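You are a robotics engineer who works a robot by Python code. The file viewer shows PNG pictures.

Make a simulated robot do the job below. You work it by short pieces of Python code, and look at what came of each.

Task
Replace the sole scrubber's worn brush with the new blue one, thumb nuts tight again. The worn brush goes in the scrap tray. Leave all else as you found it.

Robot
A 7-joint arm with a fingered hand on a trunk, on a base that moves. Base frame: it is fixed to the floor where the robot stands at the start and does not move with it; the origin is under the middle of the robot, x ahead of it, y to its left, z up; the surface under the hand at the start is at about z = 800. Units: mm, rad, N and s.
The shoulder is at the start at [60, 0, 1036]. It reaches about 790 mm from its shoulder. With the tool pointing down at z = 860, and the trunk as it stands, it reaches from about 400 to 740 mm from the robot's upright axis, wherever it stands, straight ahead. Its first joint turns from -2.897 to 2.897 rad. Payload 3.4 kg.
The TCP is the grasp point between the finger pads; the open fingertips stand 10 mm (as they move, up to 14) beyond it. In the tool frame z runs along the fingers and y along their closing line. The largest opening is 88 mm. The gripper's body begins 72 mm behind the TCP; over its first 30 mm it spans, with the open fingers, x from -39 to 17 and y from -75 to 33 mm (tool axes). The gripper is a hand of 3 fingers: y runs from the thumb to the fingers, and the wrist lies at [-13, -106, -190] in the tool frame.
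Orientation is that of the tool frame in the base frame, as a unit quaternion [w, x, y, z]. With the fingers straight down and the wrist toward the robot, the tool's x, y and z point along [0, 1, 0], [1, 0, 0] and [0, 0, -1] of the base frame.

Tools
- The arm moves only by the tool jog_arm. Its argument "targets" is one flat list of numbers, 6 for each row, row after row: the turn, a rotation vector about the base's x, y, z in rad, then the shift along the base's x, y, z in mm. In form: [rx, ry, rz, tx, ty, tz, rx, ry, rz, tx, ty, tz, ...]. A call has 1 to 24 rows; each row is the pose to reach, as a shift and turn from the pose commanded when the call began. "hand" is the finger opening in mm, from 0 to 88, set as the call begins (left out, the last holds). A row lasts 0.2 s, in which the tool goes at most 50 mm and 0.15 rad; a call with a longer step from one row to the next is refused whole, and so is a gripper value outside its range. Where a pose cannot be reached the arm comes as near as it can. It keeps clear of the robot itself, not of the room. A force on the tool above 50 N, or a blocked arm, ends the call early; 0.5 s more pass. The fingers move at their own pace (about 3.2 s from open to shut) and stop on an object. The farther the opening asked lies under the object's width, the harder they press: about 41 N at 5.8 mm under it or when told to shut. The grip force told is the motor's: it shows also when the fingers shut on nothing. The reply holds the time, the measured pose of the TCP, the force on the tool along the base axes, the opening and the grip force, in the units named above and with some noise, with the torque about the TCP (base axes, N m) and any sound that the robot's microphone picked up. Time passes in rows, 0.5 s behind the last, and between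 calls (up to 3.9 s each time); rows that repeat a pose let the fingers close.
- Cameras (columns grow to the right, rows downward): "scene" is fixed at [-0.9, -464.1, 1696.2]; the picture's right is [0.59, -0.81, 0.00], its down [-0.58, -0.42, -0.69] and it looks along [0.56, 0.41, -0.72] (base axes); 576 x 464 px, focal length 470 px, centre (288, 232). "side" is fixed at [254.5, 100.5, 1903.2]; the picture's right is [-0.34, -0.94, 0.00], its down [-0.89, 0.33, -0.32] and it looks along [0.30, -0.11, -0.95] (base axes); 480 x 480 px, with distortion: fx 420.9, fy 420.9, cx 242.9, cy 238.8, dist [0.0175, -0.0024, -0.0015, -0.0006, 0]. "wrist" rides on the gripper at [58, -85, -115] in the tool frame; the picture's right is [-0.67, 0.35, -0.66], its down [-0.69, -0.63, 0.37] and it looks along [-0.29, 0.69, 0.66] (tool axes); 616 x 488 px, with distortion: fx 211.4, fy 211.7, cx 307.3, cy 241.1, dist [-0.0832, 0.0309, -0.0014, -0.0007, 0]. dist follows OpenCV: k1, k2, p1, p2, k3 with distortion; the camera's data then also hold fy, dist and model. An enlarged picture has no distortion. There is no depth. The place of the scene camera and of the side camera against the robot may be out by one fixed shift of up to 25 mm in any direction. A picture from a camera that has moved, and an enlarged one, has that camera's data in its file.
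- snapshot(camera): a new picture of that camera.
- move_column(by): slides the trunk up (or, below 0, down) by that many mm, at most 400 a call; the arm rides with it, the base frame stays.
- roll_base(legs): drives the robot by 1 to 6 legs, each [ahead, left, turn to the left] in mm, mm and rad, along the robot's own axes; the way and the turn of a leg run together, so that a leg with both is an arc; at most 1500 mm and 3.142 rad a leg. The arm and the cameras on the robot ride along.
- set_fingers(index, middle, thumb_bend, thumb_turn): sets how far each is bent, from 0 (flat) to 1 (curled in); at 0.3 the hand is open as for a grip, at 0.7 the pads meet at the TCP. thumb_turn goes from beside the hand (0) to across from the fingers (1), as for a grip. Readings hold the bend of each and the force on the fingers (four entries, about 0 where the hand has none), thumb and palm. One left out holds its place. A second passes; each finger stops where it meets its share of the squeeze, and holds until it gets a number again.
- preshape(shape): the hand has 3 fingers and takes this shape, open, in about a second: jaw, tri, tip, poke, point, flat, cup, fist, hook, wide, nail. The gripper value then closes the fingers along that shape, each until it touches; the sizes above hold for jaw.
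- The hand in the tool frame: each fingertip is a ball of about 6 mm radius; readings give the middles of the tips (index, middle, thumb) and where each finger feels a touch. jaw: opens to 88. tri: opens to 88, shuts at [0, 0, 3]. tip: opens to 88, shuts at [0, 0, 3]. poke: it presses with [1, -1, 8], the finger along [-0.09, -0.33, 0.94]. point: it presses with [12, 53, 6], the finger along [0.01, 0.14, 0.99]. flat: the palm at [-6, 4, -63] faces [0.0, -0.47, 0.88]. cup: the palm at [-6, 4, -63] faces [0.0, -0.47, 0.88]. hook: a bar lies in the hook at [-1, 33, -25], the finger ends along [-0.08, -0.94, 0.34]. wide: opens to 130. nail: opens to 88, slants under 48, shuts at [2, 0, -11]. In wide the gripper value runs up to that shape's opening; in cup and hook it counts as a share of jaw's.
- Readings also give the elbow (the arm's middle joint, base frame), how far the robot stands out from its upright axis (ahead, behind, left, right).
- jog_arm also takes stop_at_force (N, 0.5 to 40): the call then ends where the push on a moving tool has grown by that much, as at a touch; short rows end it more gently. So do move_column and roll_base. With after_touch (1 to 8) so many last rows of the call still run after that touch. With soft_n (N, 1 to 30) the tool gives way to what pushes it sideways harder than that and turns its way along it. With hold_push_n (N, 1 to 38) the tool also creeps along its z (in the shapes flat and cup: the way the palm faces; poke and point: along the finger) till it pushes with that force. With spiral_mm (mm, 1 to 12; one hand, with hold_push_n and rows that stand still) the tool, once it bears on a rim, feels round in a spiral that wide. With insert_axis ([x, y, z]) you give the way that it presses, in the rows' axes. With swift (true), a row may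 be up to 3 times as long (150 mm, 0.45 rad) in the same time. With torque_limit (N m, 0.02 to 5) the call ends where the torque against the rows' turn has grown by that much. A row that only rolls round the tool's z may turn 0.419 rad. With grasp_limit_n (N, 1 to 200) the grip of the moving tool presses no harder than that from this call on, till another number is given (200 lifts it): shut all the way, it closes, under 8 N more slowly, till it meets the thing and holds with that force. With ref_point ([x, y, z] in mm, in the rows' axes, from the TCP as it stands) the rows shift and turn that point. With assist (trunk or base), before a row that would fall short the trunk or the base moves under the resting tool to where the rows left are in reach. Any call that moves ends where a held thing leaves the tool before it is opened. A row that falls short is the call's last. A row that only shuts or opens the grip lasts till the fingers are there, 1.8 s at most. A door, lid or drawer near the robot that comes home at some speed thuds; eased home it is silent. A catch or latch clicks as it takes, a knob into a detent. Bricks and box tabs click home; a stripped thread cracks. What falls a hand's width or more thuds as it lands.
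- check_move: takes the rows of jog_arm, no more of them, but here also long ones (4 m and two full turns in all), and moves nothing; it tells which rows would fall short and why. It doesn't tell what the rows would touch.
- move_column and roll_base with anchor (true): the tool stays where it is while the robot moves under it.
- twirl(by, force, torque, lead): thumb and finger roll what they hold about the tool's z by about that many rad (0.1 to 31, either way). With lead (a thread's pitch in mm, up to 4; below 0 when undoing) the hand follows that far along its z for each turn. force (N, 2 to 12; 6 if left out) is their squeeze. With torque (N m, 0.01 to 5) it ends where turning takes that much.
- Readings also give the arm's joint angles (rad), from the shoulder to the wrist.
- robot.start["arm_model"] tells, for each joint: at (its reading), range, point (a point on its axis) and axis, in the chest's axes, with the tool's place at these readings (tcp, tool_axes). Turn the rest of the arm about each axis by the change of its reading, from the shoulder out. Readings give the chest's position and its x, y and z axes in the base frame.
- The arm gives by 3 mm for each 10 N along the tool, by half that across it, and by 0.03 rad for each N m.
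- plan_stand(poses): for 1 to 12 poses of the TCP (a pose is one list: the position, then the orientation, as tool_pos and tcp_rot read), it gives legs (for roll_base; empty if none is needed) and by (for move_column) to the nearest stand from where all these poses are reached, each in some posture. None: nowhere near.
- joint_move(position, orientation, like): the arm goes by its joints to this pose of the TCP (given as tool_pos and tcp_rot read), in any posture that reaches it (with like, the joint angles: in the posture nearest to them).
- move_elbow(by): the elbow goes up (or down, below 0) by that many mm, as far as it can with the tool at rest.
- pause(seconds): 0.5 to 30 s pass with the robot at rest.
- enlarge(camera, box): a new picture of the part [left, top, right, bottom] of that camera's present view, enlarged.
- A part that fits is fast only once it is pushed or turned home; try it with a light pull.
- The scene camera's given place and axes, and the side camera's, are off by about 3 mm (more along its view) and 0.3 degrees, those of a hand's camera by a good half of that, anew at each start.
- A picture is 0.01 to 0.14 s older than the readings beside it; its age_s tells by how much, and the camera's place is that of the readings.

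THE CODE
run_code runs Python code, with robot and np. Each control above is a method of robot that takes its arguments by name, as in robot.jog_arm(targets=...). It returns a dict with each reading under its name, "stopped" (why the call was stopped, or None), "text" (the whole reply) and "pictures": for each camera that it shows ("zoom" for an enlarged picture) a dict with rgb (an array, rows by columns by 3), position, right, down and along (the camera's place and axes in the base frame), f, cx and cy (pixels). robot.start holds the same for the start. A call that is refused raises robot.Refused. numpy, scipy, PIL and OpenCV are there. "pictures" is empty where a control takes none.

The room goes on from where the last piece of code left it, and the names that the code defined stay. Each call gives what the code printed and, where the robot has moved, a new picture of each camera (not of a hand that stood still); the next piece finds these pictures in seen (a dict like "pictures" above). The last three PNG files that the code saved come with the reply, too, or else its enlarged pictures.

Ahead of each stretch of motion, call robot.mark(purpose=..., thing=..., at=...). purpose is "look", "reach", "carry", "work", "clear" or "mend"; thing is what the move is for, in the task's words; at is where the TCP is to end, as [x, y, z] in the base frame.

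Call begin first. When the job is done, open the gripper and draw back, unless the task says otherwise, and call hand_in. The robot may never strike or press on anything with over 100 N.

Request:
begin()

```text
The code runs in /workdir/runs/start0.
t: 0.0
tool_pos: [449.1, 118.6, 1108.3]
tcp_rot: [0.0, 0.707, 0.707, 0.0]
force: [-0.5, -0.2, -0.3]
moment: [-0.06, -0.02, -0.03]
grip_width: 87.6
gripper_force: 0.1
shape: jaw
bend: [0.3, 0.3, 0.3, 0.97]
finger forces: [0.0, 0.0, 0.0, 0.1, 0.0, 0.0]
fingertips: [[5.1, 49.3, 2.5], [-8.8, 49.7, 3.2], [0.5, -50.7, 1.3]]
joint angles: [-0.288, -0.166, 0.058, 1.845, -0.26, 0.864, 0.457]
elbow: [51.9, 1.6, 1296.3]
trunk travel left (down, up): [-509.0, 81.0]
robot x, y, heading: [0.6, -4.3, -0.001]
stands out: [514.0, 245.0, 240.0, 236.0]
chest position: [0.5, 0.3, 1034.4]
chest axes: [[1.0, 0.0, 0.0005], [0.0, 1.0, -0.0007], [-0.0005, 0.0007, 1.0]]
at 0 s; pictures: scene, wrist, side
```

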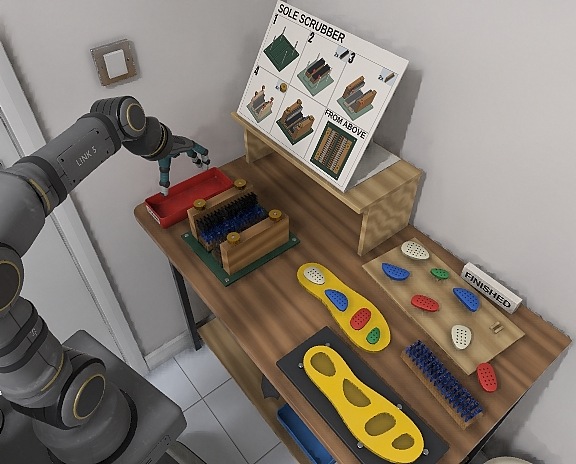

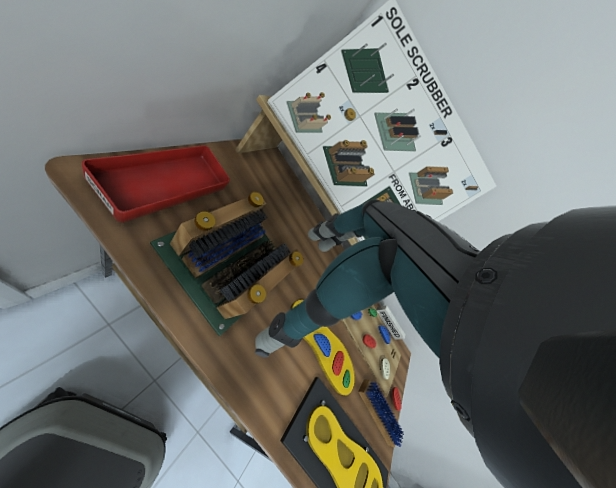

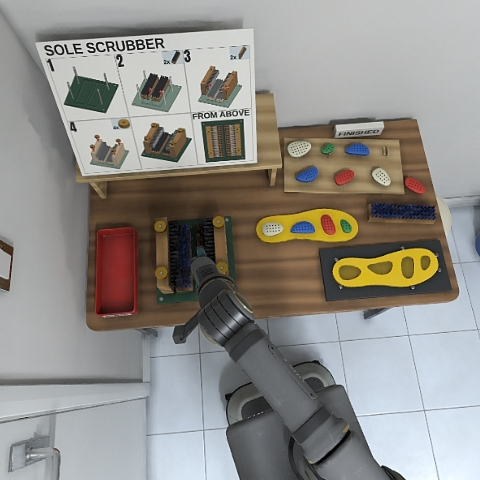

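```python
from PIL import Image
def sv(r,name,key='zoom'):
    Image.fromarray(np.asarray(r['pictures'][key]['rgb']).astype(np.uint8)).save(name)
Z={}
Z['plan']=robot.enlarge(camera='side',box=[30,20,270,185]); sv(Z['plan'],'a.png')
Z['scr']=robot.enlarge(camera='scene',box=[170,165,310,295]); sv(Z['scr'],'b.png')
Z['scrw']=robot.enlarge(camera='wrist',box=[140,175,320,345]); sv(Z['scrw'],'c.png')
print(Z['plan']['text'])
print({k:(v if k!='rgb' else v.shape) for k,v in Z['plan']['pictures']['zoom'].items()})
print(robot.start.keys()); print(robot.start['arm_model'])
```

```text
2.01 times; it has an f, cx and cy of its own
{'position': array([ 254.5,  100.5, 1903.2]), 'right': array([-0.3441, -0.9389,  0.    ]), 'down': array([-0.8897,  0.3261, -0.3195]), 'along': array([ 0.3   , -0.1099, -0.9476]), 'f': 845.9, 'cx': 425.4, 'cy': 487.9, 'age_s': 0.021, 'rgb': (480, 480, 3)}
dict_keys(['stopped', 'text', 't', 'tool_pos', 'tcp_rot', 'force', 'moment', 'grip_width', 'gripper_force', 'shape', 'bend', 'finger forces', 'fingertips', 'joint angles', 'elbow', 'trunk travel left (down, up)', 'robot x, y, heading', 'stands out', 'chest position', 'chest axes', 'pictures', 'arm_model'])
{'at': [-0.28815, -0.16598, 0.05777, 1.84446, -0.26058, 0.86429, 0.45658], 'range': [[-2.86234, 2.86234], [-1.46608, 2.05949], [-2.56563, 2.56563], [0.03491, 2.56563], [-2.86234, 2.86234], [-2.00713, 2.00713], [-3.00197, 3.00197]], 'point': [[60.5, -0.6, -153.2], [60.6, -0.7, 0.3], [48.2, -4.4, 77.4], [51.2, -1.6, 262.8], [147.6, 33.3, 286.1], [345.3, 104.1, 263.3], [387.4, 104.2, 207.3]], 'axis': [[-0.0005, 0.0007, -1.0], [-0.2842, 0.9588, 0.0008], [-0.1579, -0.0476, 0.9863], [-0.3384, 0.941, -0.0087], [0.9358, 0.3355, -0.108], [-0.3524, 0.8977, -0.2645], [0.6013, 0.0006, -0.799]], 'slides': [False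, False, False, False, False, False, False], 'tcp': [451.1, 117.0, 73.4], 'tool_axes': [[-0.0001, 1.0, 0.0007], [1.0, 0.0001, -0.0006], [-0.0006, 0.0007, -1.0]]}
at 0 s; pictures: a.png, b.png, c.png
```

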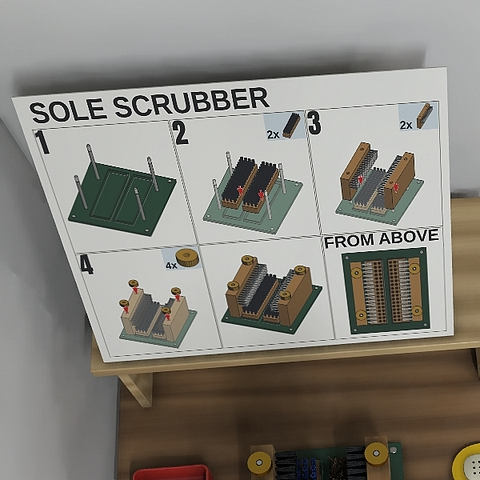

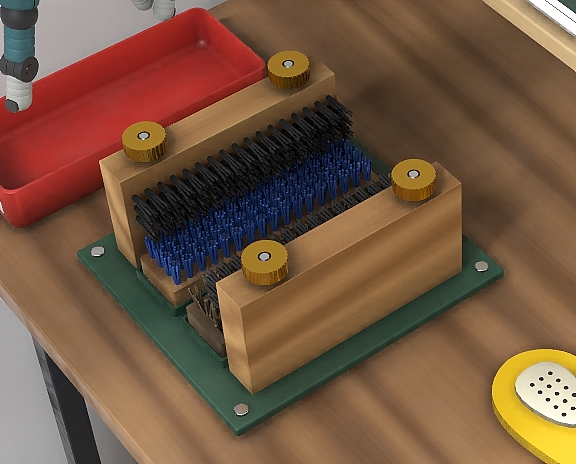

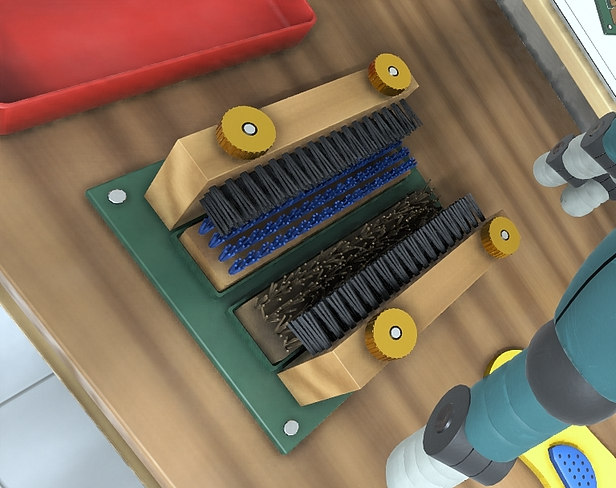

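```python
Z['p1']=robot.enlarge(camera='side',box=[50,45,130,125]); sv(Z['p1'],'a.png')
Z['p2']=robot.enlarge(camera='side',box=[115,40,195,120]); sv(Z['p2'],'b.png')
Z['p3']=robot.enlarge(camera='side',box=[180,38,260,118]); sv(Z['p3'],'c.png')
```

```text
at 0 s; pictures: a.png, b.png, c.png
```

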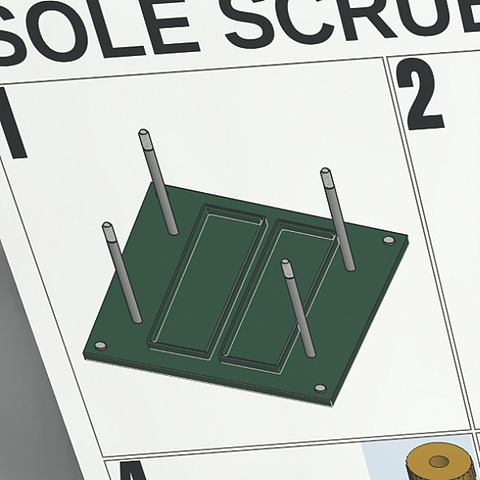

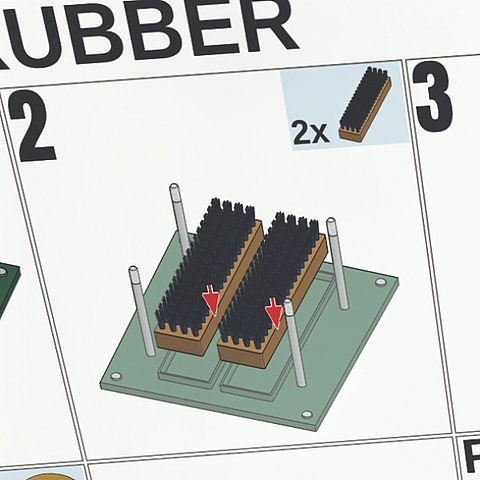

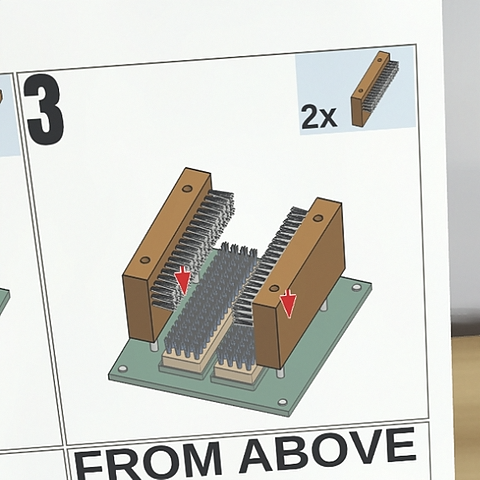

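```python
Z['p4']=robot.enlarge(camera='side',box=[180,100,260,180]); sv(Z['p4'],'a.png')
Z['p5']=robot.enlarge(camera='side',box=[145,205,245,305]); sv(Z['p5'],'b.png')
Z['p6']=robot.enlarge(camera='side',box=[360,170,445,255]); sv(Z['p6'],'c.png')
```

```text
at 0 s; pictures: a.png, b.png, c.png
```

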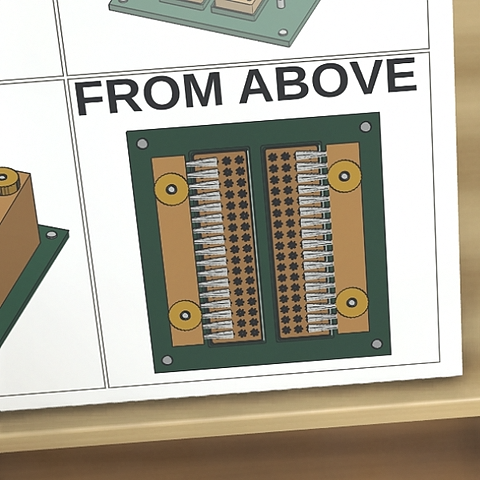

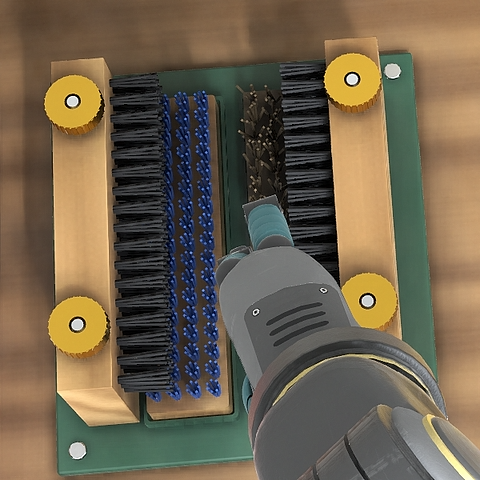

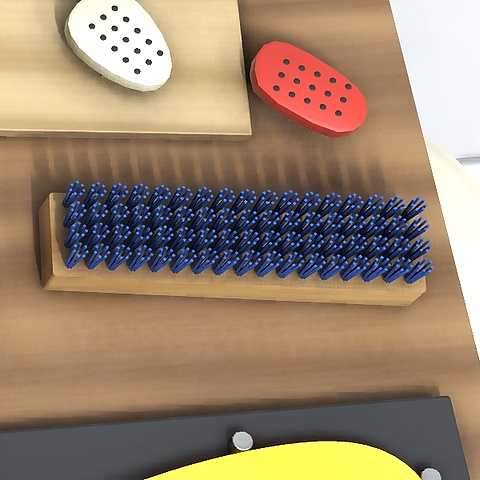

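```python
Z['n1']=robot.enlarge(camera='scene',box=[385,330,505,435]); sv(Z['n1'],'a.png')
Z['t1']=robot.enlarge(camera='scene',box=[135,150,245,240]); sv(Z['t1'],'b.png')
Z['pl']=robot.enlarge(camera='scene',box=[240,20,410,190]); sv(Z['pl'],'c.png')
```

```text
at 0 s; pictures: a.png, b.png, c.png
```

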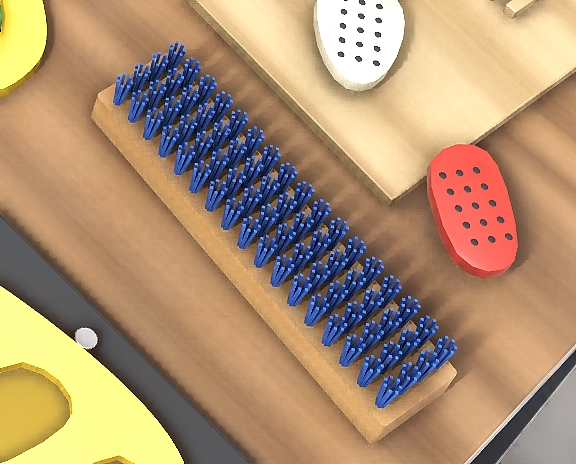

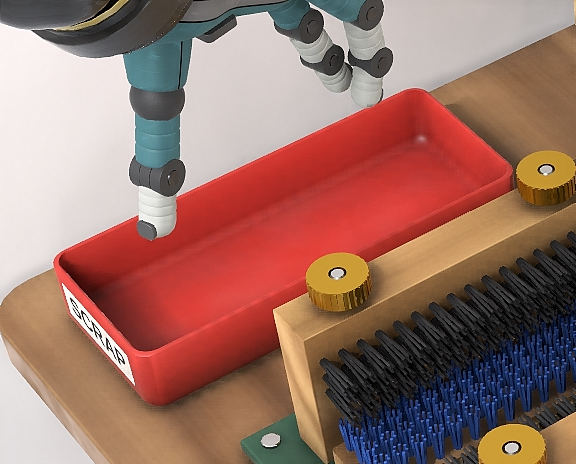

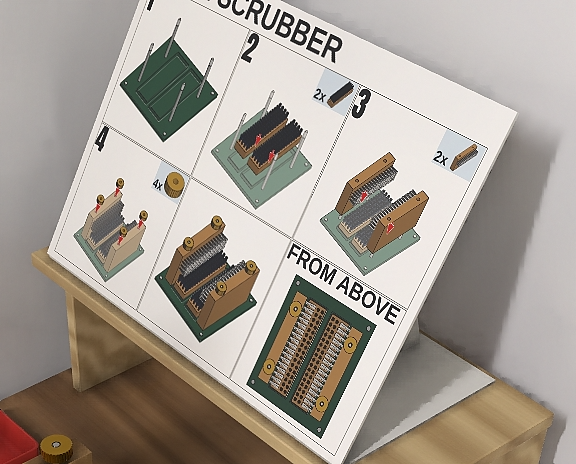

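```python
import cv2
from scipy.spatial.transform import Rotation as Rot
from scipy.optimize import least_squares
np.set_printoptions(precision=2,suppress=True,linewidth=150)
def cam(r,key='zoom'): return r['pictures'][key] if 'pictures' in r else r
def ray(c,u,v):
    c=cam(c)
    fx=c.get('f',c.get('fx')); fy=c.get('fy',fx)
    if c.get('dist') is not None:
        K=np.array([[fx,0,c['cx']],[0,fy,c['cy']],[0,0,1.]])
        x,y=cv2.undistortPoints(np.array([[[u,v]]],float),K,np.array(c['dist'],float))[0,0]
    else: x,y=(u-c['cx'])/fx,(v-c['cy'])/fy
    d=x*np.array(c['right'])+y*np.array(c['down'])+np.array(c['along'])
    return np.array(c['position'],float),d/np.linalg.norm(d)
def tri(rays):
    A=np.zeros((3,3));b=np.zeros(3)
    for o,d in rays:
        M=np.eye(3)-np.outer(d,d);A+=M;b+=M@o
    p=np.linalg.solve(A,b)
    return p,[round(float(np.linalg.norm(np.cross(p-o,d))),2) for o,d in rays]
def cent(c,u,v,r=9):
    im=np.asarray(cam(c)['rgb']).astype(float)
    sub=im[v-r:v+r+1,u-r:u+r+1]
    w=sub.min(2); sat=sub.max(2)-sub.min(2)
    m=(w>110)&(sat<45)
    ys,xs=np.nonzero(m)
    return u-r+xs.mean(),v-r+ys.mean()
obs={'scr':dict(LN=(143,135),LF=(288,64),RF=(414,174),RN=(264,256),sNL=(97,251),sNR=(241,409),sFR=(481,266)),
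'scrw':dict(LN=(249,128),LF=(393,72),RF=(505,235),RN=(396,332),sNL=(117,196),sNR=(291,428)),
'p5':dict(LF=(72,101),LN=(78,324),RF=(351,79),RN=(367,301),sNL=(77,450),sFR=(392,71))}
for k in obs:
    for n in obs[k]:
        obs[k][n]=cent(Z[k],*obs[k][n])
    print(k,{n:np.round(v,1) for n,v in obs[k].items()})
for n in obs['scr']:
    rs=[ray(Z[k],*obs[k][n]) for k in ('scr','p5') if n in obs[k]]
    if len(rs)>1:
        p,e=tri(rs); 
        s=''
        if n in obs['scrw']:
            o,d=ray(Z['scrw'],*obs['scrw'][n]); q=o+d*((p-o)@d); s=q-p
        print(n,p,e,s)
print({k:(v if k!='rgb' else v.shape) for k,v in robot.start['pictures']['wrist'].items()})
Z['ft']=robot.enlarge(camera='scene',box=[140,125,236,202]); sv(Z['ft'],'a.png')
Z['ft2']=robot.enlarge(camera='side',box=[165,235,265,345]); sv(Z['ft2'],'b.png')
Z['ft3']=robot.enlarge(camera='wrist',box=[235,200,400,375]); sv(Z['ft3'],'c.png')
```

```text
scr {'LN': array([143.1, 135.5]), 'LF': array([287.8,  63.5]), 'RF': array([413.1, 173.7]), 'RN': array([263.9, 256.1]), 'sNL': array([ 97. , 250.8]), 'sNR': array([239.5, 409.8]), 'sFR': array([481. , 265.6])}
scrw {'LN': array([249.1, 128.3]), 'LF': array([392.7,  71.1]), 'RF': array([504.4, 234.7]), 'RN': array([395.1, 332.4]), 'sNL': array([116.8, 195.8]), 'sNR': array([290.9, 427.2])}
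p5 {'LF': array([ 72.1, 101. ]), 'LN': array([ 76.9, 324.3]), 'RF': array([351.7,  78.9]), 'RN': array([367.3, 300.6]), 'sNL': array([ 77., 450.]), 'sFR': array([392. ,  70.6])}
LN [550.92 200.28 923.58] [1.02, 1.02] [ 0.5  11.08  1.61]
LF [665.25 168.67 924.44] [1.0, 1.0] [-1.52 12.51 -1.31]
RF [627.16  29.13 925.02] [0.71, 0.71] [ 2.27 15.48 -4.73]
RN [512.69  60.41 924.61] [0.68, 0.68] [ 3.78 15.19 -3.15]
sNL [515.04 230.47 821.61] [0.97, 0.97] [ 2.95 10.51  2.83]
sFR [662.68  -1.66 824.17] [0.54, 0.54] 
{'position': array([ 364.2,  176.3, 1224.1]), 'right': array([ 0.35, -0.67,  0.66]), 'down': array([-0.63, -0.69, -0.36]), 'along': array([ 0.69, -0.29, -0.66]), 'f': 211.4, 'cx': 307.3, 'cy': 241.1, 'fy': 211.7, 'dist': array([-0.08,  0.03, -0.  , -0.  ,  0.  ]), 'model': 'radial', 'age_s': 0.045, 'rgb': (488, 616, 3)}
at 0 s; pictures: a.png, b.png, c.png
```

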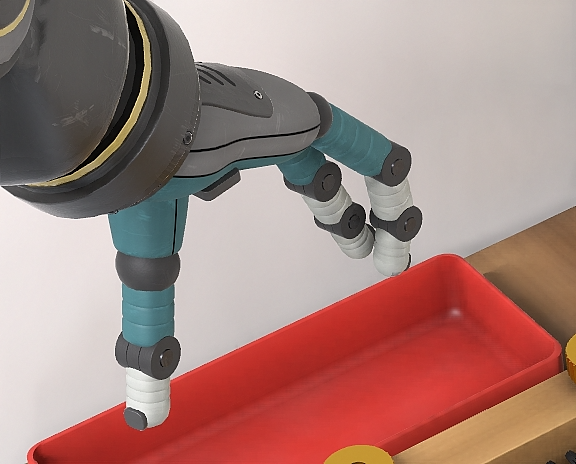

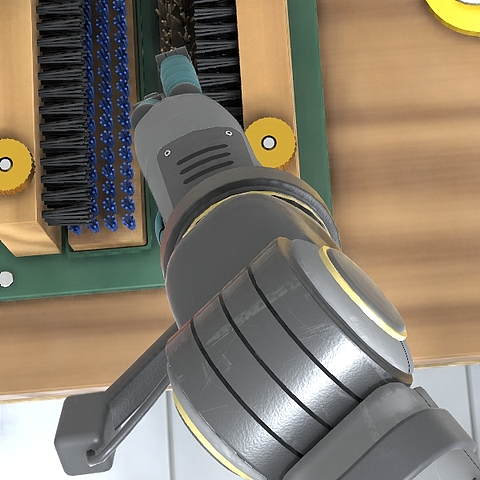

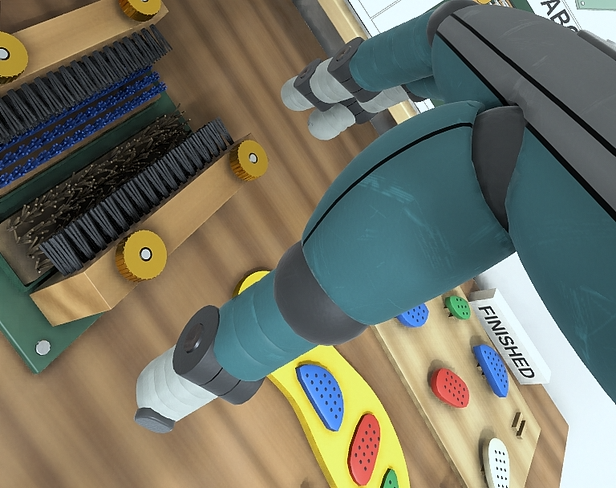

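```python
def proj(c,p,sh=np.zeros(3)):
    c=cam(c); d=np.array(p,float)-(np.array(c['position'])+sh)
    x,y,z=d@np.array(c['right']),d@np.array(c['down']),d@np.array(c['along'])
    fx=c['f'];fy=c.get('fy',fx); x/=z;y/=z
    if c.get('dist') is not None:
        k1,k2,p1,p2,k3=c['dist']; r2=x*x+y*y; s=1+k1*r2+k2*r2*r2+k3*r2**3
        x,y=x*s+2*p1*x*y+p2*(r2+2*x*x), y*s+p1*(r2+2*y*y)+2*p2*x*y
    return np.array([c['cx']+fx*x,c['cy']+fy*y])
def Rq(q): return Rot.from_quat([q[1],q[2],q[3],q[0]])
def qR(R): q=R.as_quat(); return [q[3],q[0],q[1],q[2]]
s=robot.start
tips=np.array(s['tool_pos'])+Rq(s['tcp_rot']).apply(np.array(s['fingertips']))
for t in tips: print(t,proj(Z['ft'],t),proj(Z['ft3'],t))
names=['LN','LF','RF','RN','sNL','sNR','sFR']
ftobs=[(358,243),(391,259),(150,410)]
def res(x,useft=1):
    sh=x[:3]; d1=x[3:6]; d2=x[6:9]; P=x[9:].reshape(-1,3); r=[]
    for i,n in enumerate(names):
        for k,dd in (('scr',sh+d1),('p5',sh+d2),('scrw',np.zeros(3))):
            if n in obs[k]:
                o,d=ray(Z[k],*obs[k][n]); r+=list(np.cross(P[i]-o-dd,d)/0.3)
    for t,uv in zip(tips,ftobs):
        o,d=ray(Z['ft'],*uv); r+=list(useft*np.cross(t-o-sh-d1,d)/1.5)
    return np.array(r+list(d1/5)+list(d2/5))
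x0=np.r_[np.zeros(9),np.tile([600,100,900],7)]
for u in (0,1):
    sol=least_squares(res,x0,args=(u,)); print(sol.cost,sol.x[:9]); 
    for n,p in zip(names,sol.x[9:].reshape(-1,3)): print(n,p)
```

```text
[ 498.4  123.7 1105.8] [343.92 244.4 ] [291.    95.85]
[ 498.8  109.8 1105.1] [375.55 260.79] [317.36 124.56]
[ 398.4  119.1 1107. ] [132.59 407.77] [149.1 403.9]
2.7012326166055027 [  8.44  12.96 -11.16   1.27  -0.01  -0.89  -1.27   0.01   0.89]
LN [559.29 212.9  912.31]
LF [673.65 181.34 913.03]
RF [635.35  41.71 913.72]
RN [520.74  72.93 913.5 ]
sNL [523.4  243.21 810.26]
sNR [474.14  64.9  811.83]
sFR [670.73  10.88 813.29]
9.877454275205126 [ 11.95  18.53 -20.17   3.22   4.51   0.94  -3.22  -4.51  -0.94]
LN [555.95 212.3  917.56]
LF [668.45 181.27 918.25]
RF [630.83  43.94 918.86]
RN [518.08  74.65 918.64]
sNL [520.68 242.13 817.13]
sNR [472.26  66.75 818.56]
sFR [665.64  13.6  820.  ]
at 0 s; pictures: none, as the robot has not moved
```

```python
sol=least_squares(res,x0,args=(0,)); 
sol=least_squares(res,sol.x,args=(1,),x_scale=1.0,method='lm'); print(sol.cost,sol.x[:9])
PP=dict(zip(names,sol.x[9:].reshape(-1,3)))
for n in PP: print(n,PP[n])
SH={'scene':sol.x[:3]+sol.x[3:6],'side':sol.x[:3]+sol.x[6:9]}
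def projN(c,P,sh=np.zeros(3)):
    c=cam(c); d=P-(np.array(c['position'])+sh)
    x,y,z=d@np.array(c['right']),d@np.array(c['down']),d@np.array(c['along'])
    fx=c['f'];fy=c.get('fy',fx); x=x/z;y=y/z
    if c.get('dist') is not None:
        k1,k2,p1,p2,k3=c['dist']; r2=x*x+y*y; s=1+k1*r2+k2*r2*r2+k3*r2**3
        x,y=x*s+2*p1*x*y+p2*(r2+2*x*x), y*s+p1*(r2+2*y*y)+2*p2*x*y
    return np.stack([c['cx']+fx*x,c['cy']+fy*y],-1)
def ortho(c,z,xr,yr,sc,sh=np.zeros(3),grid=50):
    xs=np.arange(xr[1],xr[0],-1/sc); ys=np.arange(yr[1],yr[0],-1/sc)
    Y,X=np.meshgrid(ys,xs); P=np.stack([X,Y,np.full_like(X,z)],-1)
    uv=projN(c,P,sh).astype(np.float32)
    im=cv2.remap(np.ascontiguousarray(cam(c)['rgb']).astype(np.uint8),uv[...,0],uv[...,1],cv2.INTER_CUBIC)
    if grid:
        ov=im.copy()
        for x in range(int(np.ceil(xr[0]/grid))*grid,int(xr[1]),grid):
            r=int((xr[1]-x)*sc); cv2.line(ov,(0,r),(im.shape[1],r),(255,255,255),1); cv2.putText(im,str(x),(2,r-2),0,0.4,(0,255,255),1); cv2.putText(ov,str(x),(2,r-2),0,0.4,(0,255,255),1)
        for y in range(int(np.ceil(yr[0]/grid))*grid,int(yr[1]),grid):
            k=int((yr[1]-y)*sc); cv2.line(ov,(k,0),(k,im.shape[0]),(255,255,255),1); cv2.putText(im,str(y),(k+2,12),0,0.4,(0,255,255),1); cv2.putText(ov,str(y),(k+2,12),0,0.4,(0,255,255),1)
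        im=cv2.addWeighted(im,0.65,ov,0.35,0)
    return im
Z['tab']=robot.enlarge(camera='side',box=[80,120,350,390])
Image.fromarray(ortho(robot.start['pictures']['side'],800,(250,900),(-600,480),1.0,SH['side'])).save('a.png')
Z['rn']=robot.enlarge(camera='scene',box=[208,200,304,285]); sv(Z['rn'],'b.png')
Z['rnw']=robot.enlarge(camera='wrist',box=[175,240,278,322]); sv(Z['rnw'],'c.png')
```

```text
9.877454275320916 [ 11.95  18.53 -20.17   3.22   4.51   0.94  -3.22  -4.51  -0.94]
LN [555.95 212.3  917.56]
LF [668.45 181.27 918.25]
RF [630.83  43.94 918.86]
RN [518.08  74.65 918.64]
sNL [520.68 242.13 817.13]
sNR [472.26  66.75 818.56]
sFR [665.64  13.6  820.  ]
at 0 s; pictures: a.png, b.png, c.png
```

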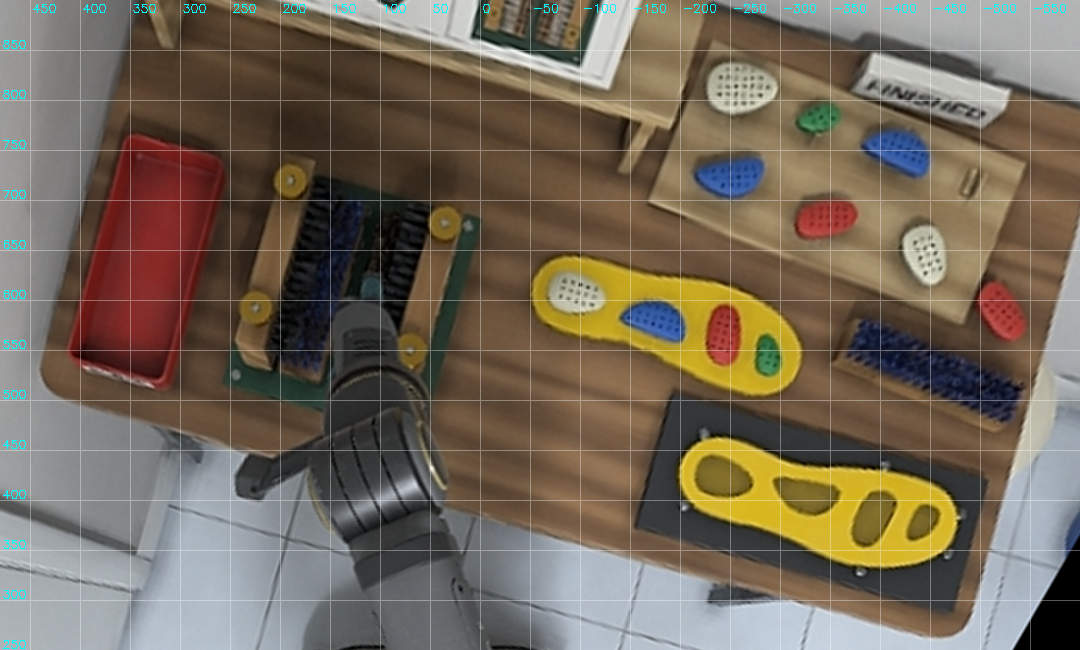

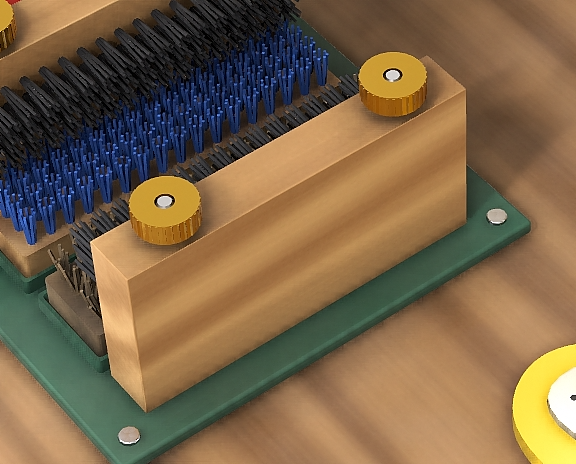

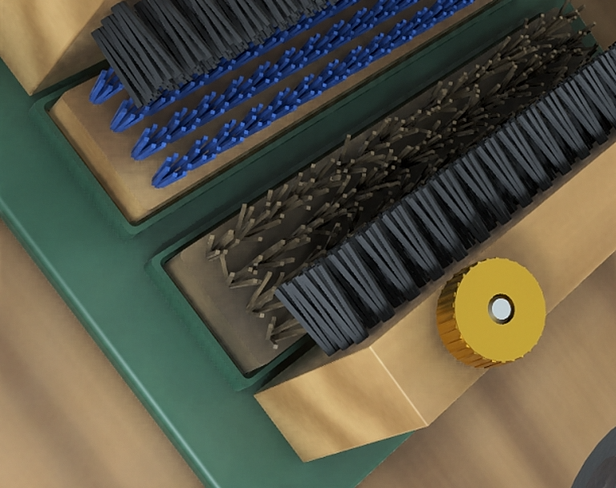

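```python
R0=Rot.from_matrix(np.array([[0,1,0],[1,0,0],[0,0,-1.]]).T)
def RH(h): return Rot.from_euler('z',h,degrees=True)*R0
CMD={'p':np.array(robot.start['tool_pos'],float),'R':RH(0)}
def rows_for(poses):
    out=[]
    for p,R in poses:
        out+=list((R*CMD['R'].inv()).as_rotvec())+list(np.array(p,float)-CMD['p'])
    return [float(v) for v in out]
def chk(poses): 
    r=robot.check_move(targets=rows_for(poses)); print(r['text']); return r
H=75
r=chk([((520,73,980),RH(H)),((520,73,908),RH(H)),((520,73,908),RH(H+40)),((520,73,908),RH(H-40)),((520,73,950),RH(H)),((440,-100,810),RH(H)),((635,42,950),RH(H)),((635,42,908),RH(H)),((635,42,908),RH(H+40)),((635,42,908),RH(H-40)),((578,57,1020),RH(H)),((465,-40,885),RH(H)),((588,100,830),RH(H)),((588,100,990),RH(H)),((635,335,990),RH(H)),((635,335,825),RH(H)),((635,335,990),RH(H)),((560,-100,990),RH(20)),((530,-445,900),RH(-23)),((530,-445,812),RH(-23))])
print(r.keys())
```

```text
would fall short: row 9, 10, 15, 16, 17, 18 (row 9: the arm is stretched; short by 1.0 mm and 0.646 rad; another posture of the arm reaches the last pose; with assist the robot looks for a place from which the rows are in reach)
fingertips at the last pose, as now bent (base frame): [[578.0, -460.0, 811.0], [574.0, -474.0, 810.0], [485.0, -426.0, 812.0]]
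dict_keys(['stopped', 'text', 'would fall short', 'fingertips at the last pose, as now bent (base frame)', 'pictures'])
at 0 s; pictures: scene, wrist, side
```

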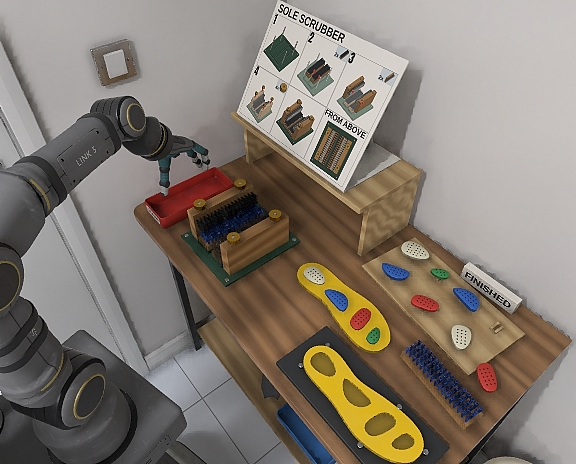

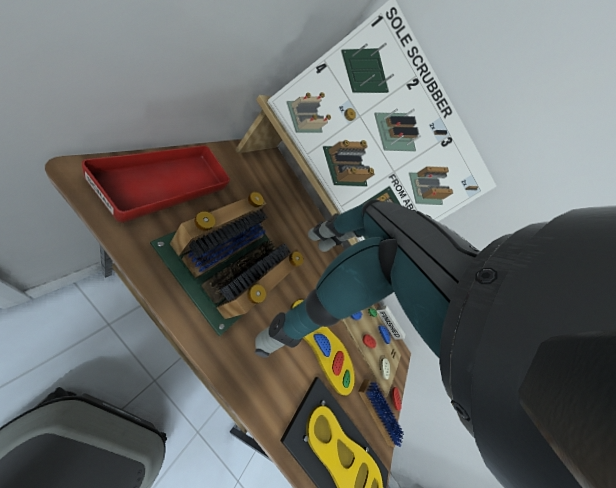

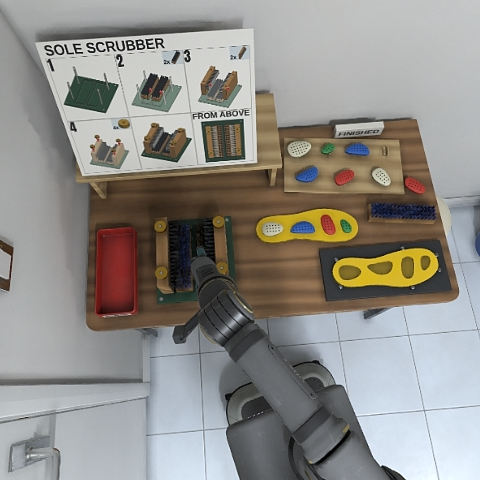

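```python
AM=robot.start['arm_model']
q_at=np.array(AM['at']); RNG=np.array(AM['range']); JP=np.array(AM['point']); JA=np.array(AM['axis'])
def fk(q):
    R=np.eye(3); t=np.zeros(3); pts=[]
    for i in range(7):
        pts.append(R@JP[i]+t)
        Ri=Rot.from_rotvec(JA[i]/np.linalg.norm(JA[i])*(q[i]-q_at[i])).as_matrix()
        t=t+R@(JP[i]-Ri@JP[i]); R=R@Ri
    return R@np.array(AM['tcp'])+t, R@np.array(AM['tool_axes']).T, np.array(pts)
def ik(p,R,q0,chest=np.array([0.5,0.3,1034.4])):
    def f(q):
        pp,RR,_=fk(q)
        return np.r_[(pp+chest-p),300*Rot.from_matrix(RR@R.as_matrix().T).as_rotvec(),0.5*(q-q0)]
    s=least_squares(f,np.clip(q0,RNG[:,0]+1e-3,RNG[:,1]-1e-3),bounds=(RNG[:,0],RNG[:,1]))
    return s.x,np.linalg.norm(s.fun[:6])
for dx in (0,70):
  print('dx',dx); q=q_at.copy(); ch=np.array([0.5+dx,0.3,1034.4])
  for p,h in [((520,73,908),35),((520,73,908),75),((520,73,908),115),((440,-100,810),75),((635,42,908),35),((635,42,908),75),((635,42,908),115),((578,57,1020),75),((465,-40,885),75),((588,100,830),75),((635,335,990),75),((635,335,825),75),((530,-445,812),-23)]:
    q,e=ik(np.array(p),RH(h),q,ch); print(p,h,q,round(e,1),fk(q)[2][3]+ch)
poses=[list(p)+qR(RH(h)) for p,h in [((520,73,908),75),((440,-100,810),75),((635,42,908),100),((465,-40,885),75),((588,100,830),75),((635,335,980),75),((635,335,825),75),((530,-445,812),-23)]]
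print(robot.plan_stand(poses=[[float(x) for x in p] for p in poses])['text'])
```

```text
dx 0
(520, 73, 908) 35 [ 0.77  0.5   0.91  1.93 -0.05  0.35 -0.6 ] 0.0 [ 182.41  -81.26 1253.21]
(520, 73, 908) 75 [ 0.82  0.85  1.07  1.59 -0.13  0.86 -1.25] 0.0 [ 224.25 -131.77 1193.22]
(520, 73, 908) 115 [ 0.57  1.1   1.06  1.13 -0.27  1.45 -1.74] 0.0 [ 278.79 -104.09 1138.93]
(440, -100, 810) 75 [ 1.25  0.97  0.94  1.76 -0.14  0.87 -1.72] 0.0 [ 159.72 -205.91 1165.27]
(635, 42, 908) 35 [ 0.47  0.84  0.65  1.28 -0.1   0.61 -0.66] 0.0 [ 260.14  -77.16 1187.97]
(635, 42, 908) 75 [ 0.34  1.22  0.78  0.6  -0.09  1.3  -1.36] 0.0 [ 307.35  -62.7  1101.63]
(635, 42, 908) 115 [ 0.19  1.39  0.98  0.24 -0.36  1.77 -1.91] 49.5 [ 321.34  -21.55 1063.44]
(578, 57, 1020) 75 [ 0.11  1.23  0.92  0.03 -0.27  1.78 -1.23] 31.7 [ 315.     -0.48 1102.03]
(465, -40, 885) 75 [ 0.35  1.49  0.66  0.03 -0.    1.89 -1.56] 127.6 [ 314.02  -71.13 1029.16]
(588, 100, 830) 75 [ 0.02  1.58  0.56  0.03  0.07  1.48 -1.38] 48.7 [ 321.51   12.24 1002.66]
(635, 335, 990) 75 [-0.3   1.24  0.73  0.24 -0.21  1.22 -0.88] 37.4 [ 297.32   97.01 1095.62]
(635, 335, 825) 75 [-0.29  1.52  0.86  0.24 -0.33  1.01 -1.01] 24.1 [ 303.64   99.98 1024.93]
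(530, -445, 812) -23 [ 0.86  1.61  0.71  0.03 -0.39  0.96 -0.55] 14.8 [ 246.92 -182.47  998.28]
dx 70
(520, 73, 908) 35 [ 0.11  0.11  0.12  2.23  0.96  0.41 -1.43] 0.0 [ 193.91   -3.21 1289.74]
(520, 73, 908) 75 [ 0.21  0.32  0.14  1.95  0.78  0.91 -1.89] 0.0 [ 244.79  -20.06 1270.67]
(520, 73, 908) 115 [ 0.18  0.56  0.18  1.59  0.49  1.33 -2.22] 0.0 [ 296.66  -24.35 1237.22]
(440, -100, 810) 75 [ 0.57  0.53 -0.04  2.04  0.77  0.99 -2.49] 0.0 [ 265.58  -89.13 1242.16]
(635, 42, 908) 35 [-0.    0.49 -0.09  1.7   0.84  0.59 -1.3 ] 0.0 [ 283.17   -2.88 1248.86]
(635, 42, 908) 75 [ 0.13  0.73  0.01  1.3   0.71  1.13 -1.76] 0.0 [ 328.82  -26.86 1205.59]
(635, 42, 908) 115 [ 0.09  1.13  0.02  0.6   0.54  1.73 -2.09] 0.0 [ 380.29  -22.84 1114.69]
(578, 57, 1020) 75 [ 0.06  0.37 -0.07  1.48  0.7   1.26 -1.64] 0.0 [ 257.61  -10.11 1264.69]
(465, -40, 885) 75 [ 0.28  0.3  -0.16  2.07  0.8   1.07 -2.25] 0.0 [ 234.96  -35.77 1273.36]
(588, 100, 830) 75 [-0.01  0.7  -0.03  1.64  0.91  0.86 -1.96] 0.0 [ 325.76    0.75 1211.06]
(635, 335, 990) 75 [-0.51  0.92 -0.17  0.71  0.69  1.14 -1.05] 0.0 [ 333.41  105.32 1164.66]
(635, 335, 825) 75 [-0.48  1.1  -0.07  0.94  0.78  0.81 -1.33] 0.0 [ 352.01  110.55 1123.49]
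(530, -445, 812) -23 [ 0.69  1.03 -0.43  1.2   1.2   0.65 -1.3 ] 0.0 [ 305.84 -164.2  1142.57]
legs: [[150.0, 0.0, 0.0]]
by: 0.0
at 0 s; pictures: scene, wrist, side
```

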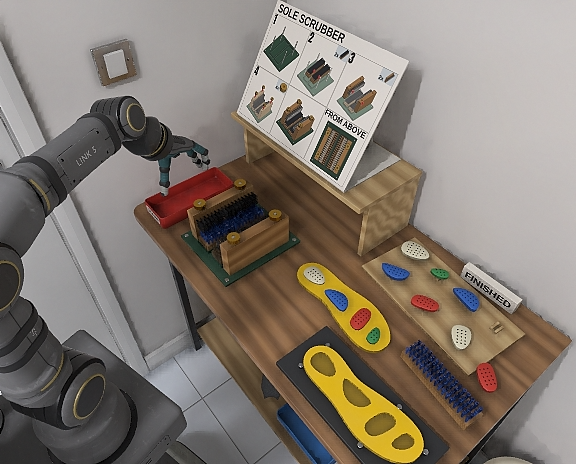

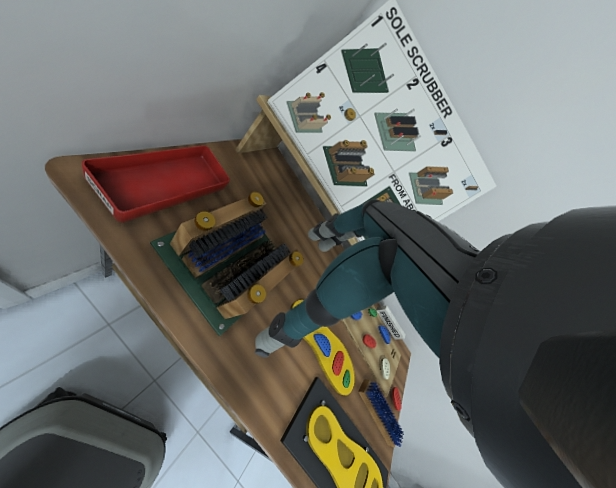

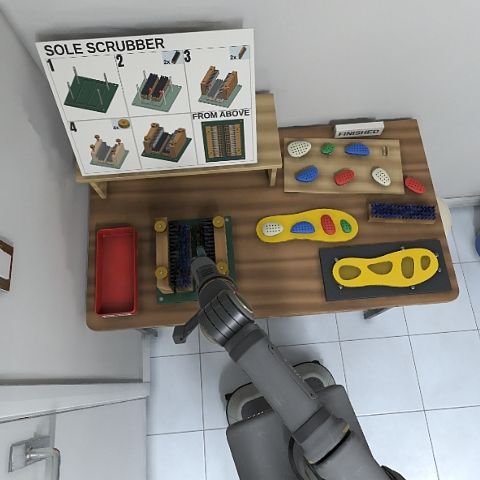

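```python
def onz(c,u,v,z,sh=np.zeros(3)):
    o,d=ray(c,u,v); o=o+sh; return o+d*(z-o[2])/d[2]
S0=robot.start['pictures']
for z in (0,150,300,400):
    print(z,'base front',onz(S0['side'],315,361,z,SH['side']),onz(S0['side'],232,392,z,SH['side']),'w',onz(S0['wrist'],65,390,z),onz(S0['wrist'],163,432,z),'shelf',onz(S0['scene'],197,331,z,SH['scene']),onz(S0['scene'],285,460,z,SH['scene']))
print('legs',onz(S0['scene'],198,349,0,SH['scene']),onz(S0['side'],366,317,0,SH['side']),onz(S0['side'],155,337,0,SH['side']))
sv(robot.enlarge(camera='scene',box=[100,270,340,464]),'a.png')
sv(robot.enlarge(camera='side',box=[190,280,390,480]),'b.png')
```

```text
0 base front [ 232.2  -203.89    0.  ] [237.14 172.77   0.  ] w [231.08 181.98   0.  ] [ 231.94 -203.31    0.  ] shelf [637.31 473.55   0.  ] [ 445.75 -115.13    0.  ]
150 base front [ 234.67 -178.52  150.  ] [239.22 168.13 150.  ] w [247.39 181.28 150.  ] [ 248.15 -156.79  150.  ] shelf [581.58 391.74 150.  ] [ 407.15 -144.28  150.  ]
300 base front [ 237.15 -153.14  300.  ] [241.3  163.49 300.  ] w [263.71 180.58 300.  ] [ 264.35 -110.27  300.  ] shelf [525.85 309.93 300.  ] [ 368.56 -173.44  300.  ]
400 base front [ 238.79 -136.22  400.  ] [242.68 160.39 400.  ] w [274.58 180.12 400.  ] [275.16 -79.26 400.  ] shelf [488.7  255.39 400.  ] [ 342.83 -192.87  400.  ]
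legs [579.28 412.8    0.  ] [ 327.12 -490.45    0.  ] [565.77 412.68   0.  ]
at 0 s; pictures: a.png, b.png
```

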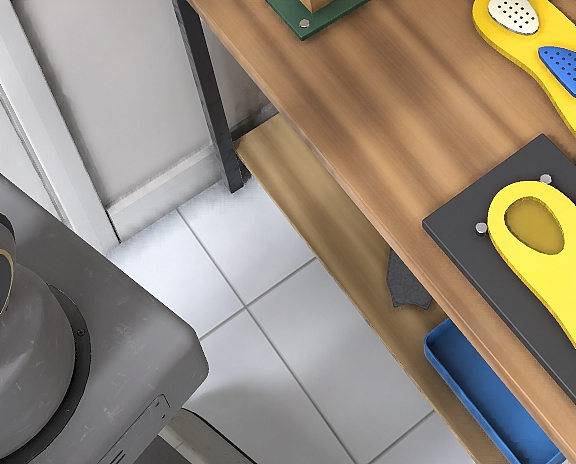

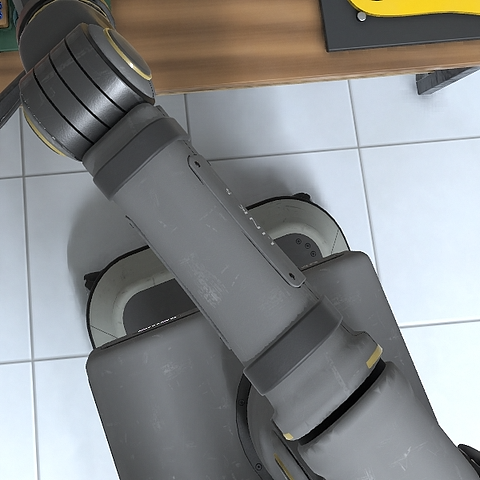

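```python
robot.mark(purpose='reach',thing='near thumb nut of the right side brush',at=[520,73,910])
r=robot.roll_base(legs=[[85,0,0]]); print(r['text'])
LAST=r
Z['w1']=robot.enlarge(camera='wrist',box=[70,200,290,420]); sv(Z['w1'],'a.png')
```

```text
t: 1.2
tool_pos: [535.9, 119.2, 1108.2]
tcp_rot: [0.001, 0.708, 0.706, 0.0]
force: [-0.3, 0.3, 0.1]
moment: [0.01, 0.0, 0.0]
grip_width: 88.0
gripper_force: 0.0
shape: jaw
bend: [0.3, 0.3, 0.3, 0.97]
finger forces: [0.1, 0.0, 0.1, 0.0, 0.1, 0.1]
fingertips: [[5.1, 49.3, 2.5], [-8.8, 49.7, 3.2], [0.5, -50.7, 1.3]]
joint angles: [-0.288, -0.166, 0.058, 1.845, -0.262, 0.864, 0.457]
elbow: [138.5, -4.6, 1297.3]
trunk travel left (down, up): [-509.0, 81.0]
robot x, y, heading: [86.9, 3.3, -0.0]
stands out: [513.0, 245.0, 240.0, 237.0]
chest position: [85.6, 1.1, 1035.7]
chest axes: [[1.0, -0.0018, 0.0014], [0.0018, 1.0, -0.0007], [-0.0014, 0.0007, 1.0]]
at 1 s; pictures: scene, wrist, side, a.png
```

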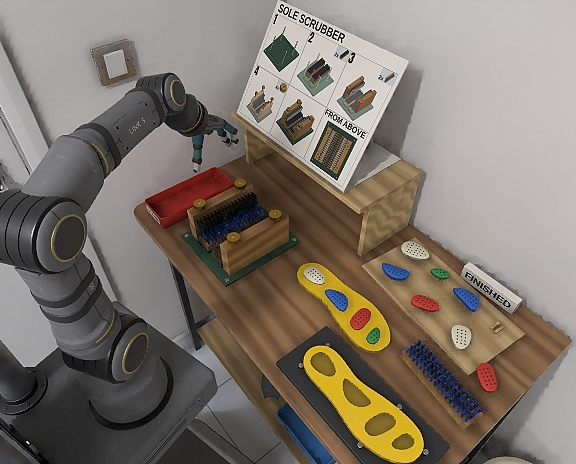

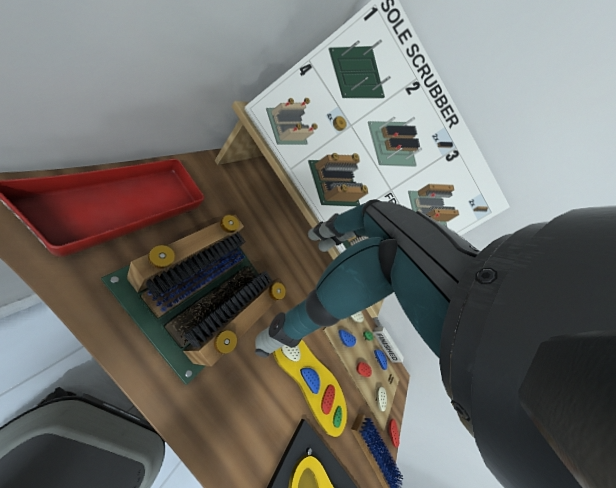

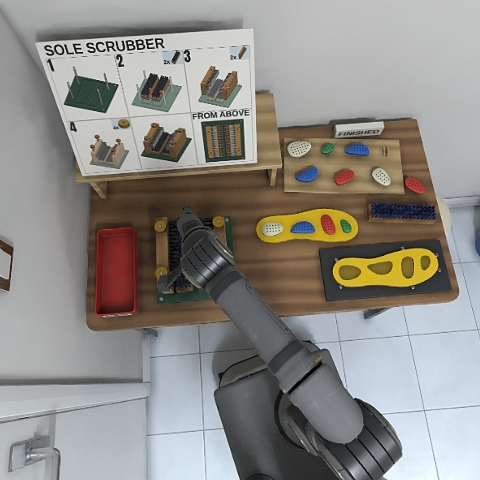

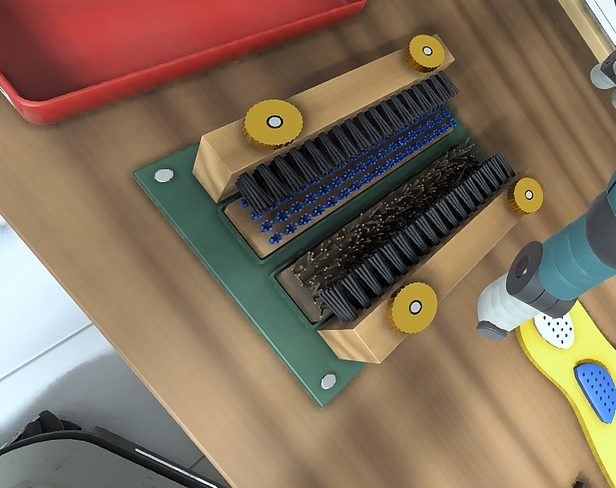

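```python
obs['w1']={n:cent(Z['w1'],*uv) for n,uv in dict(LN=(274,122),LF=(427,51),RF=(529,194),RN=(416,307),sNL=(164,176),sNR=(329,381)).items()}
for n in obs['w1']: print(n,tri([ray(Z[k],*obs[k][n]) for k in ('w1','scrw')]))
CMD['p']=np.array([535.5,119.0,1108.2]); CMD['R']=RH(0)
def brief(r):
    R=Rq(r['tcp_rot']); y=R.apply([0,1,0]); z=R.apply([0,0,1])
    print('t',r['t'],'pos',r['tool_pos'],'cmd',CMD['p'],'head %.1f'%np.degrees(np.arctan2(y[1],y[0])),'z',np.round(z,3).tolist(),'F',r['force'],'M',r['moment'],'w',r['grip_width'],'gf',r['gripper_force'],'ff',r.get('finger forces'),'stop',r['stopped'])
    for l in r['text'].split('\n'):
        if l.split(':')[0] not in ('t','tool_pos','tcp_rot','force','moment','grip_width','gripper_force','shape','bend','finger forces','joint angles','elbow','trunk travel left (down, up)','robot x, y, heading','stands out','chest position','chest axes'): print('   ',l)
def path(wps,step=40,rstep=0.12,blend=25,ease=True):
    P=[CMD['p']]+[np.array(w[0],float) for w in wps]; Rs=[CMD['R']]+[w[1] for w in wps]
    X=np.array([np.r_[p,(R*CMD['R'].inv()).as_rotvec()*step/rstep] for p,R in zip(P,Rs)])
    L=lambda d:max(np.linalg.norm(d[:3]),np.linalg.norm(d[3:]))
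    pts=[X[0]]
    for i in range(1,len(X)-1):
        a,b=X[i-1]-X[i],X[i+1]-X[i]; la=min(blend,L(a)/2)/L(a); lb=min(blend,L(b)/2)/L(b)
        for t in np.linspace(0,1,9): pts.append(X[i]+(1-t)**2*a*la+t**2*b*lb)
    pts.append(X[-1]); pts=np.array(pts)
    s=np.r_[0,np.cumsum([L(d) for d in np.diff(pts,axis=0)])]
    n=max(1,int(np.ceil(s[-1]/step)))
    if ease and n>=2:
        w=np.r_[0.4,np.ones(max(n-1,1)),0.65,0.3]
    else: w=np.ones(n)
    ss=np.cumsum(w)/w.sum()*s[-1]
    Y=np.stack([np.interp(ss,s,pts[:,k]) for k in range(6)],1)
    return [(y[:3],Rot.from_rotvec(y[3:]*rstep/step)*CMD['R']) for y in Y]
def jog(poses,**kw):
    global LAST
    r=robot.jog_arm(targets=rows_for(poses),**kw); LAST=r
    if r['stopped'] or any(k in kw for k in ('soft_n','hold_push_n')):
        CMD['p']=np.array(r['tool_pos'],float); CMD['R']=Rq(r['tcp_rot']) if ('soft_n' in kw or 'torque_limit' in kw) else poses[-1][1]
    else: CMD['p']=np.array(poses[-1][0],float); CMD['R']=poses[-1][1]
    brief(r); return r
H=74.7
r=robot.preshape(shape='tip'); brief(r)
r=jog(path([((520,73,965),RH(H))]),hand=48)
Z['w2']=robot.enlarge(camera='wrist',box=[130,90,430,390]); sv(Z['w2'],'a.png')
```

```text
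LN (array([561.7 , 213.54, 908.82]), [0.26, 0.26])
LF (array([678.83, 181.87, 907.97]), [0.45, 0.45])
RF (array([640.95,  39.21, 906.98]), [0.33, 0.33])
RN (array([523.32,  71.33, 907.76]), [0.28, 0.28])
sNL (array([525.19, 244.35, 805.79]), [0.35, 0.35])
sNR (array([476.02,  63.33, 804.99]), [0.3, 0.3])
t 2.1 pos [535.4, 117.9, 1108.6] cmd [ 535.5  119.  1108.2] head -0.2 z [0.001, -0.001, -1.0] F [0.3, 0.4, 0.5] M [0.01, 0.0, -0.01] w 85.5 gf 0.0 ff [0.1, 0.0, 0.0, 0.1, 0.0, 0.0] stop None
    fingertips: [[0.4, 48.4, 2.0], [-7.4, -2.9, -38.0], [0.5, -50.7, 1.3]]
t 5.1 pos [521.8, 71.1, 965.4] cmd [520.  73. 965.] head 74.7 z [0.006, -0.001, -1.0] F [0.3, -0.8, 0.1] M [0.03, 0.01, -0.03] w 48.8 gf 0.0 ff [0.1, 0.1, 0.0, 0.0, 0.1, 0.1] stop None
    fingertips: [[-0.6, 29.7, 3.8], [-6.7, -3.3, -38.2], [-0.4, -30.5, 2.7]]
    joints allow a turn about the tool's z of: [0.873, -2.443]
at 5 s; pictures: scene, wrist, side, a.png
```

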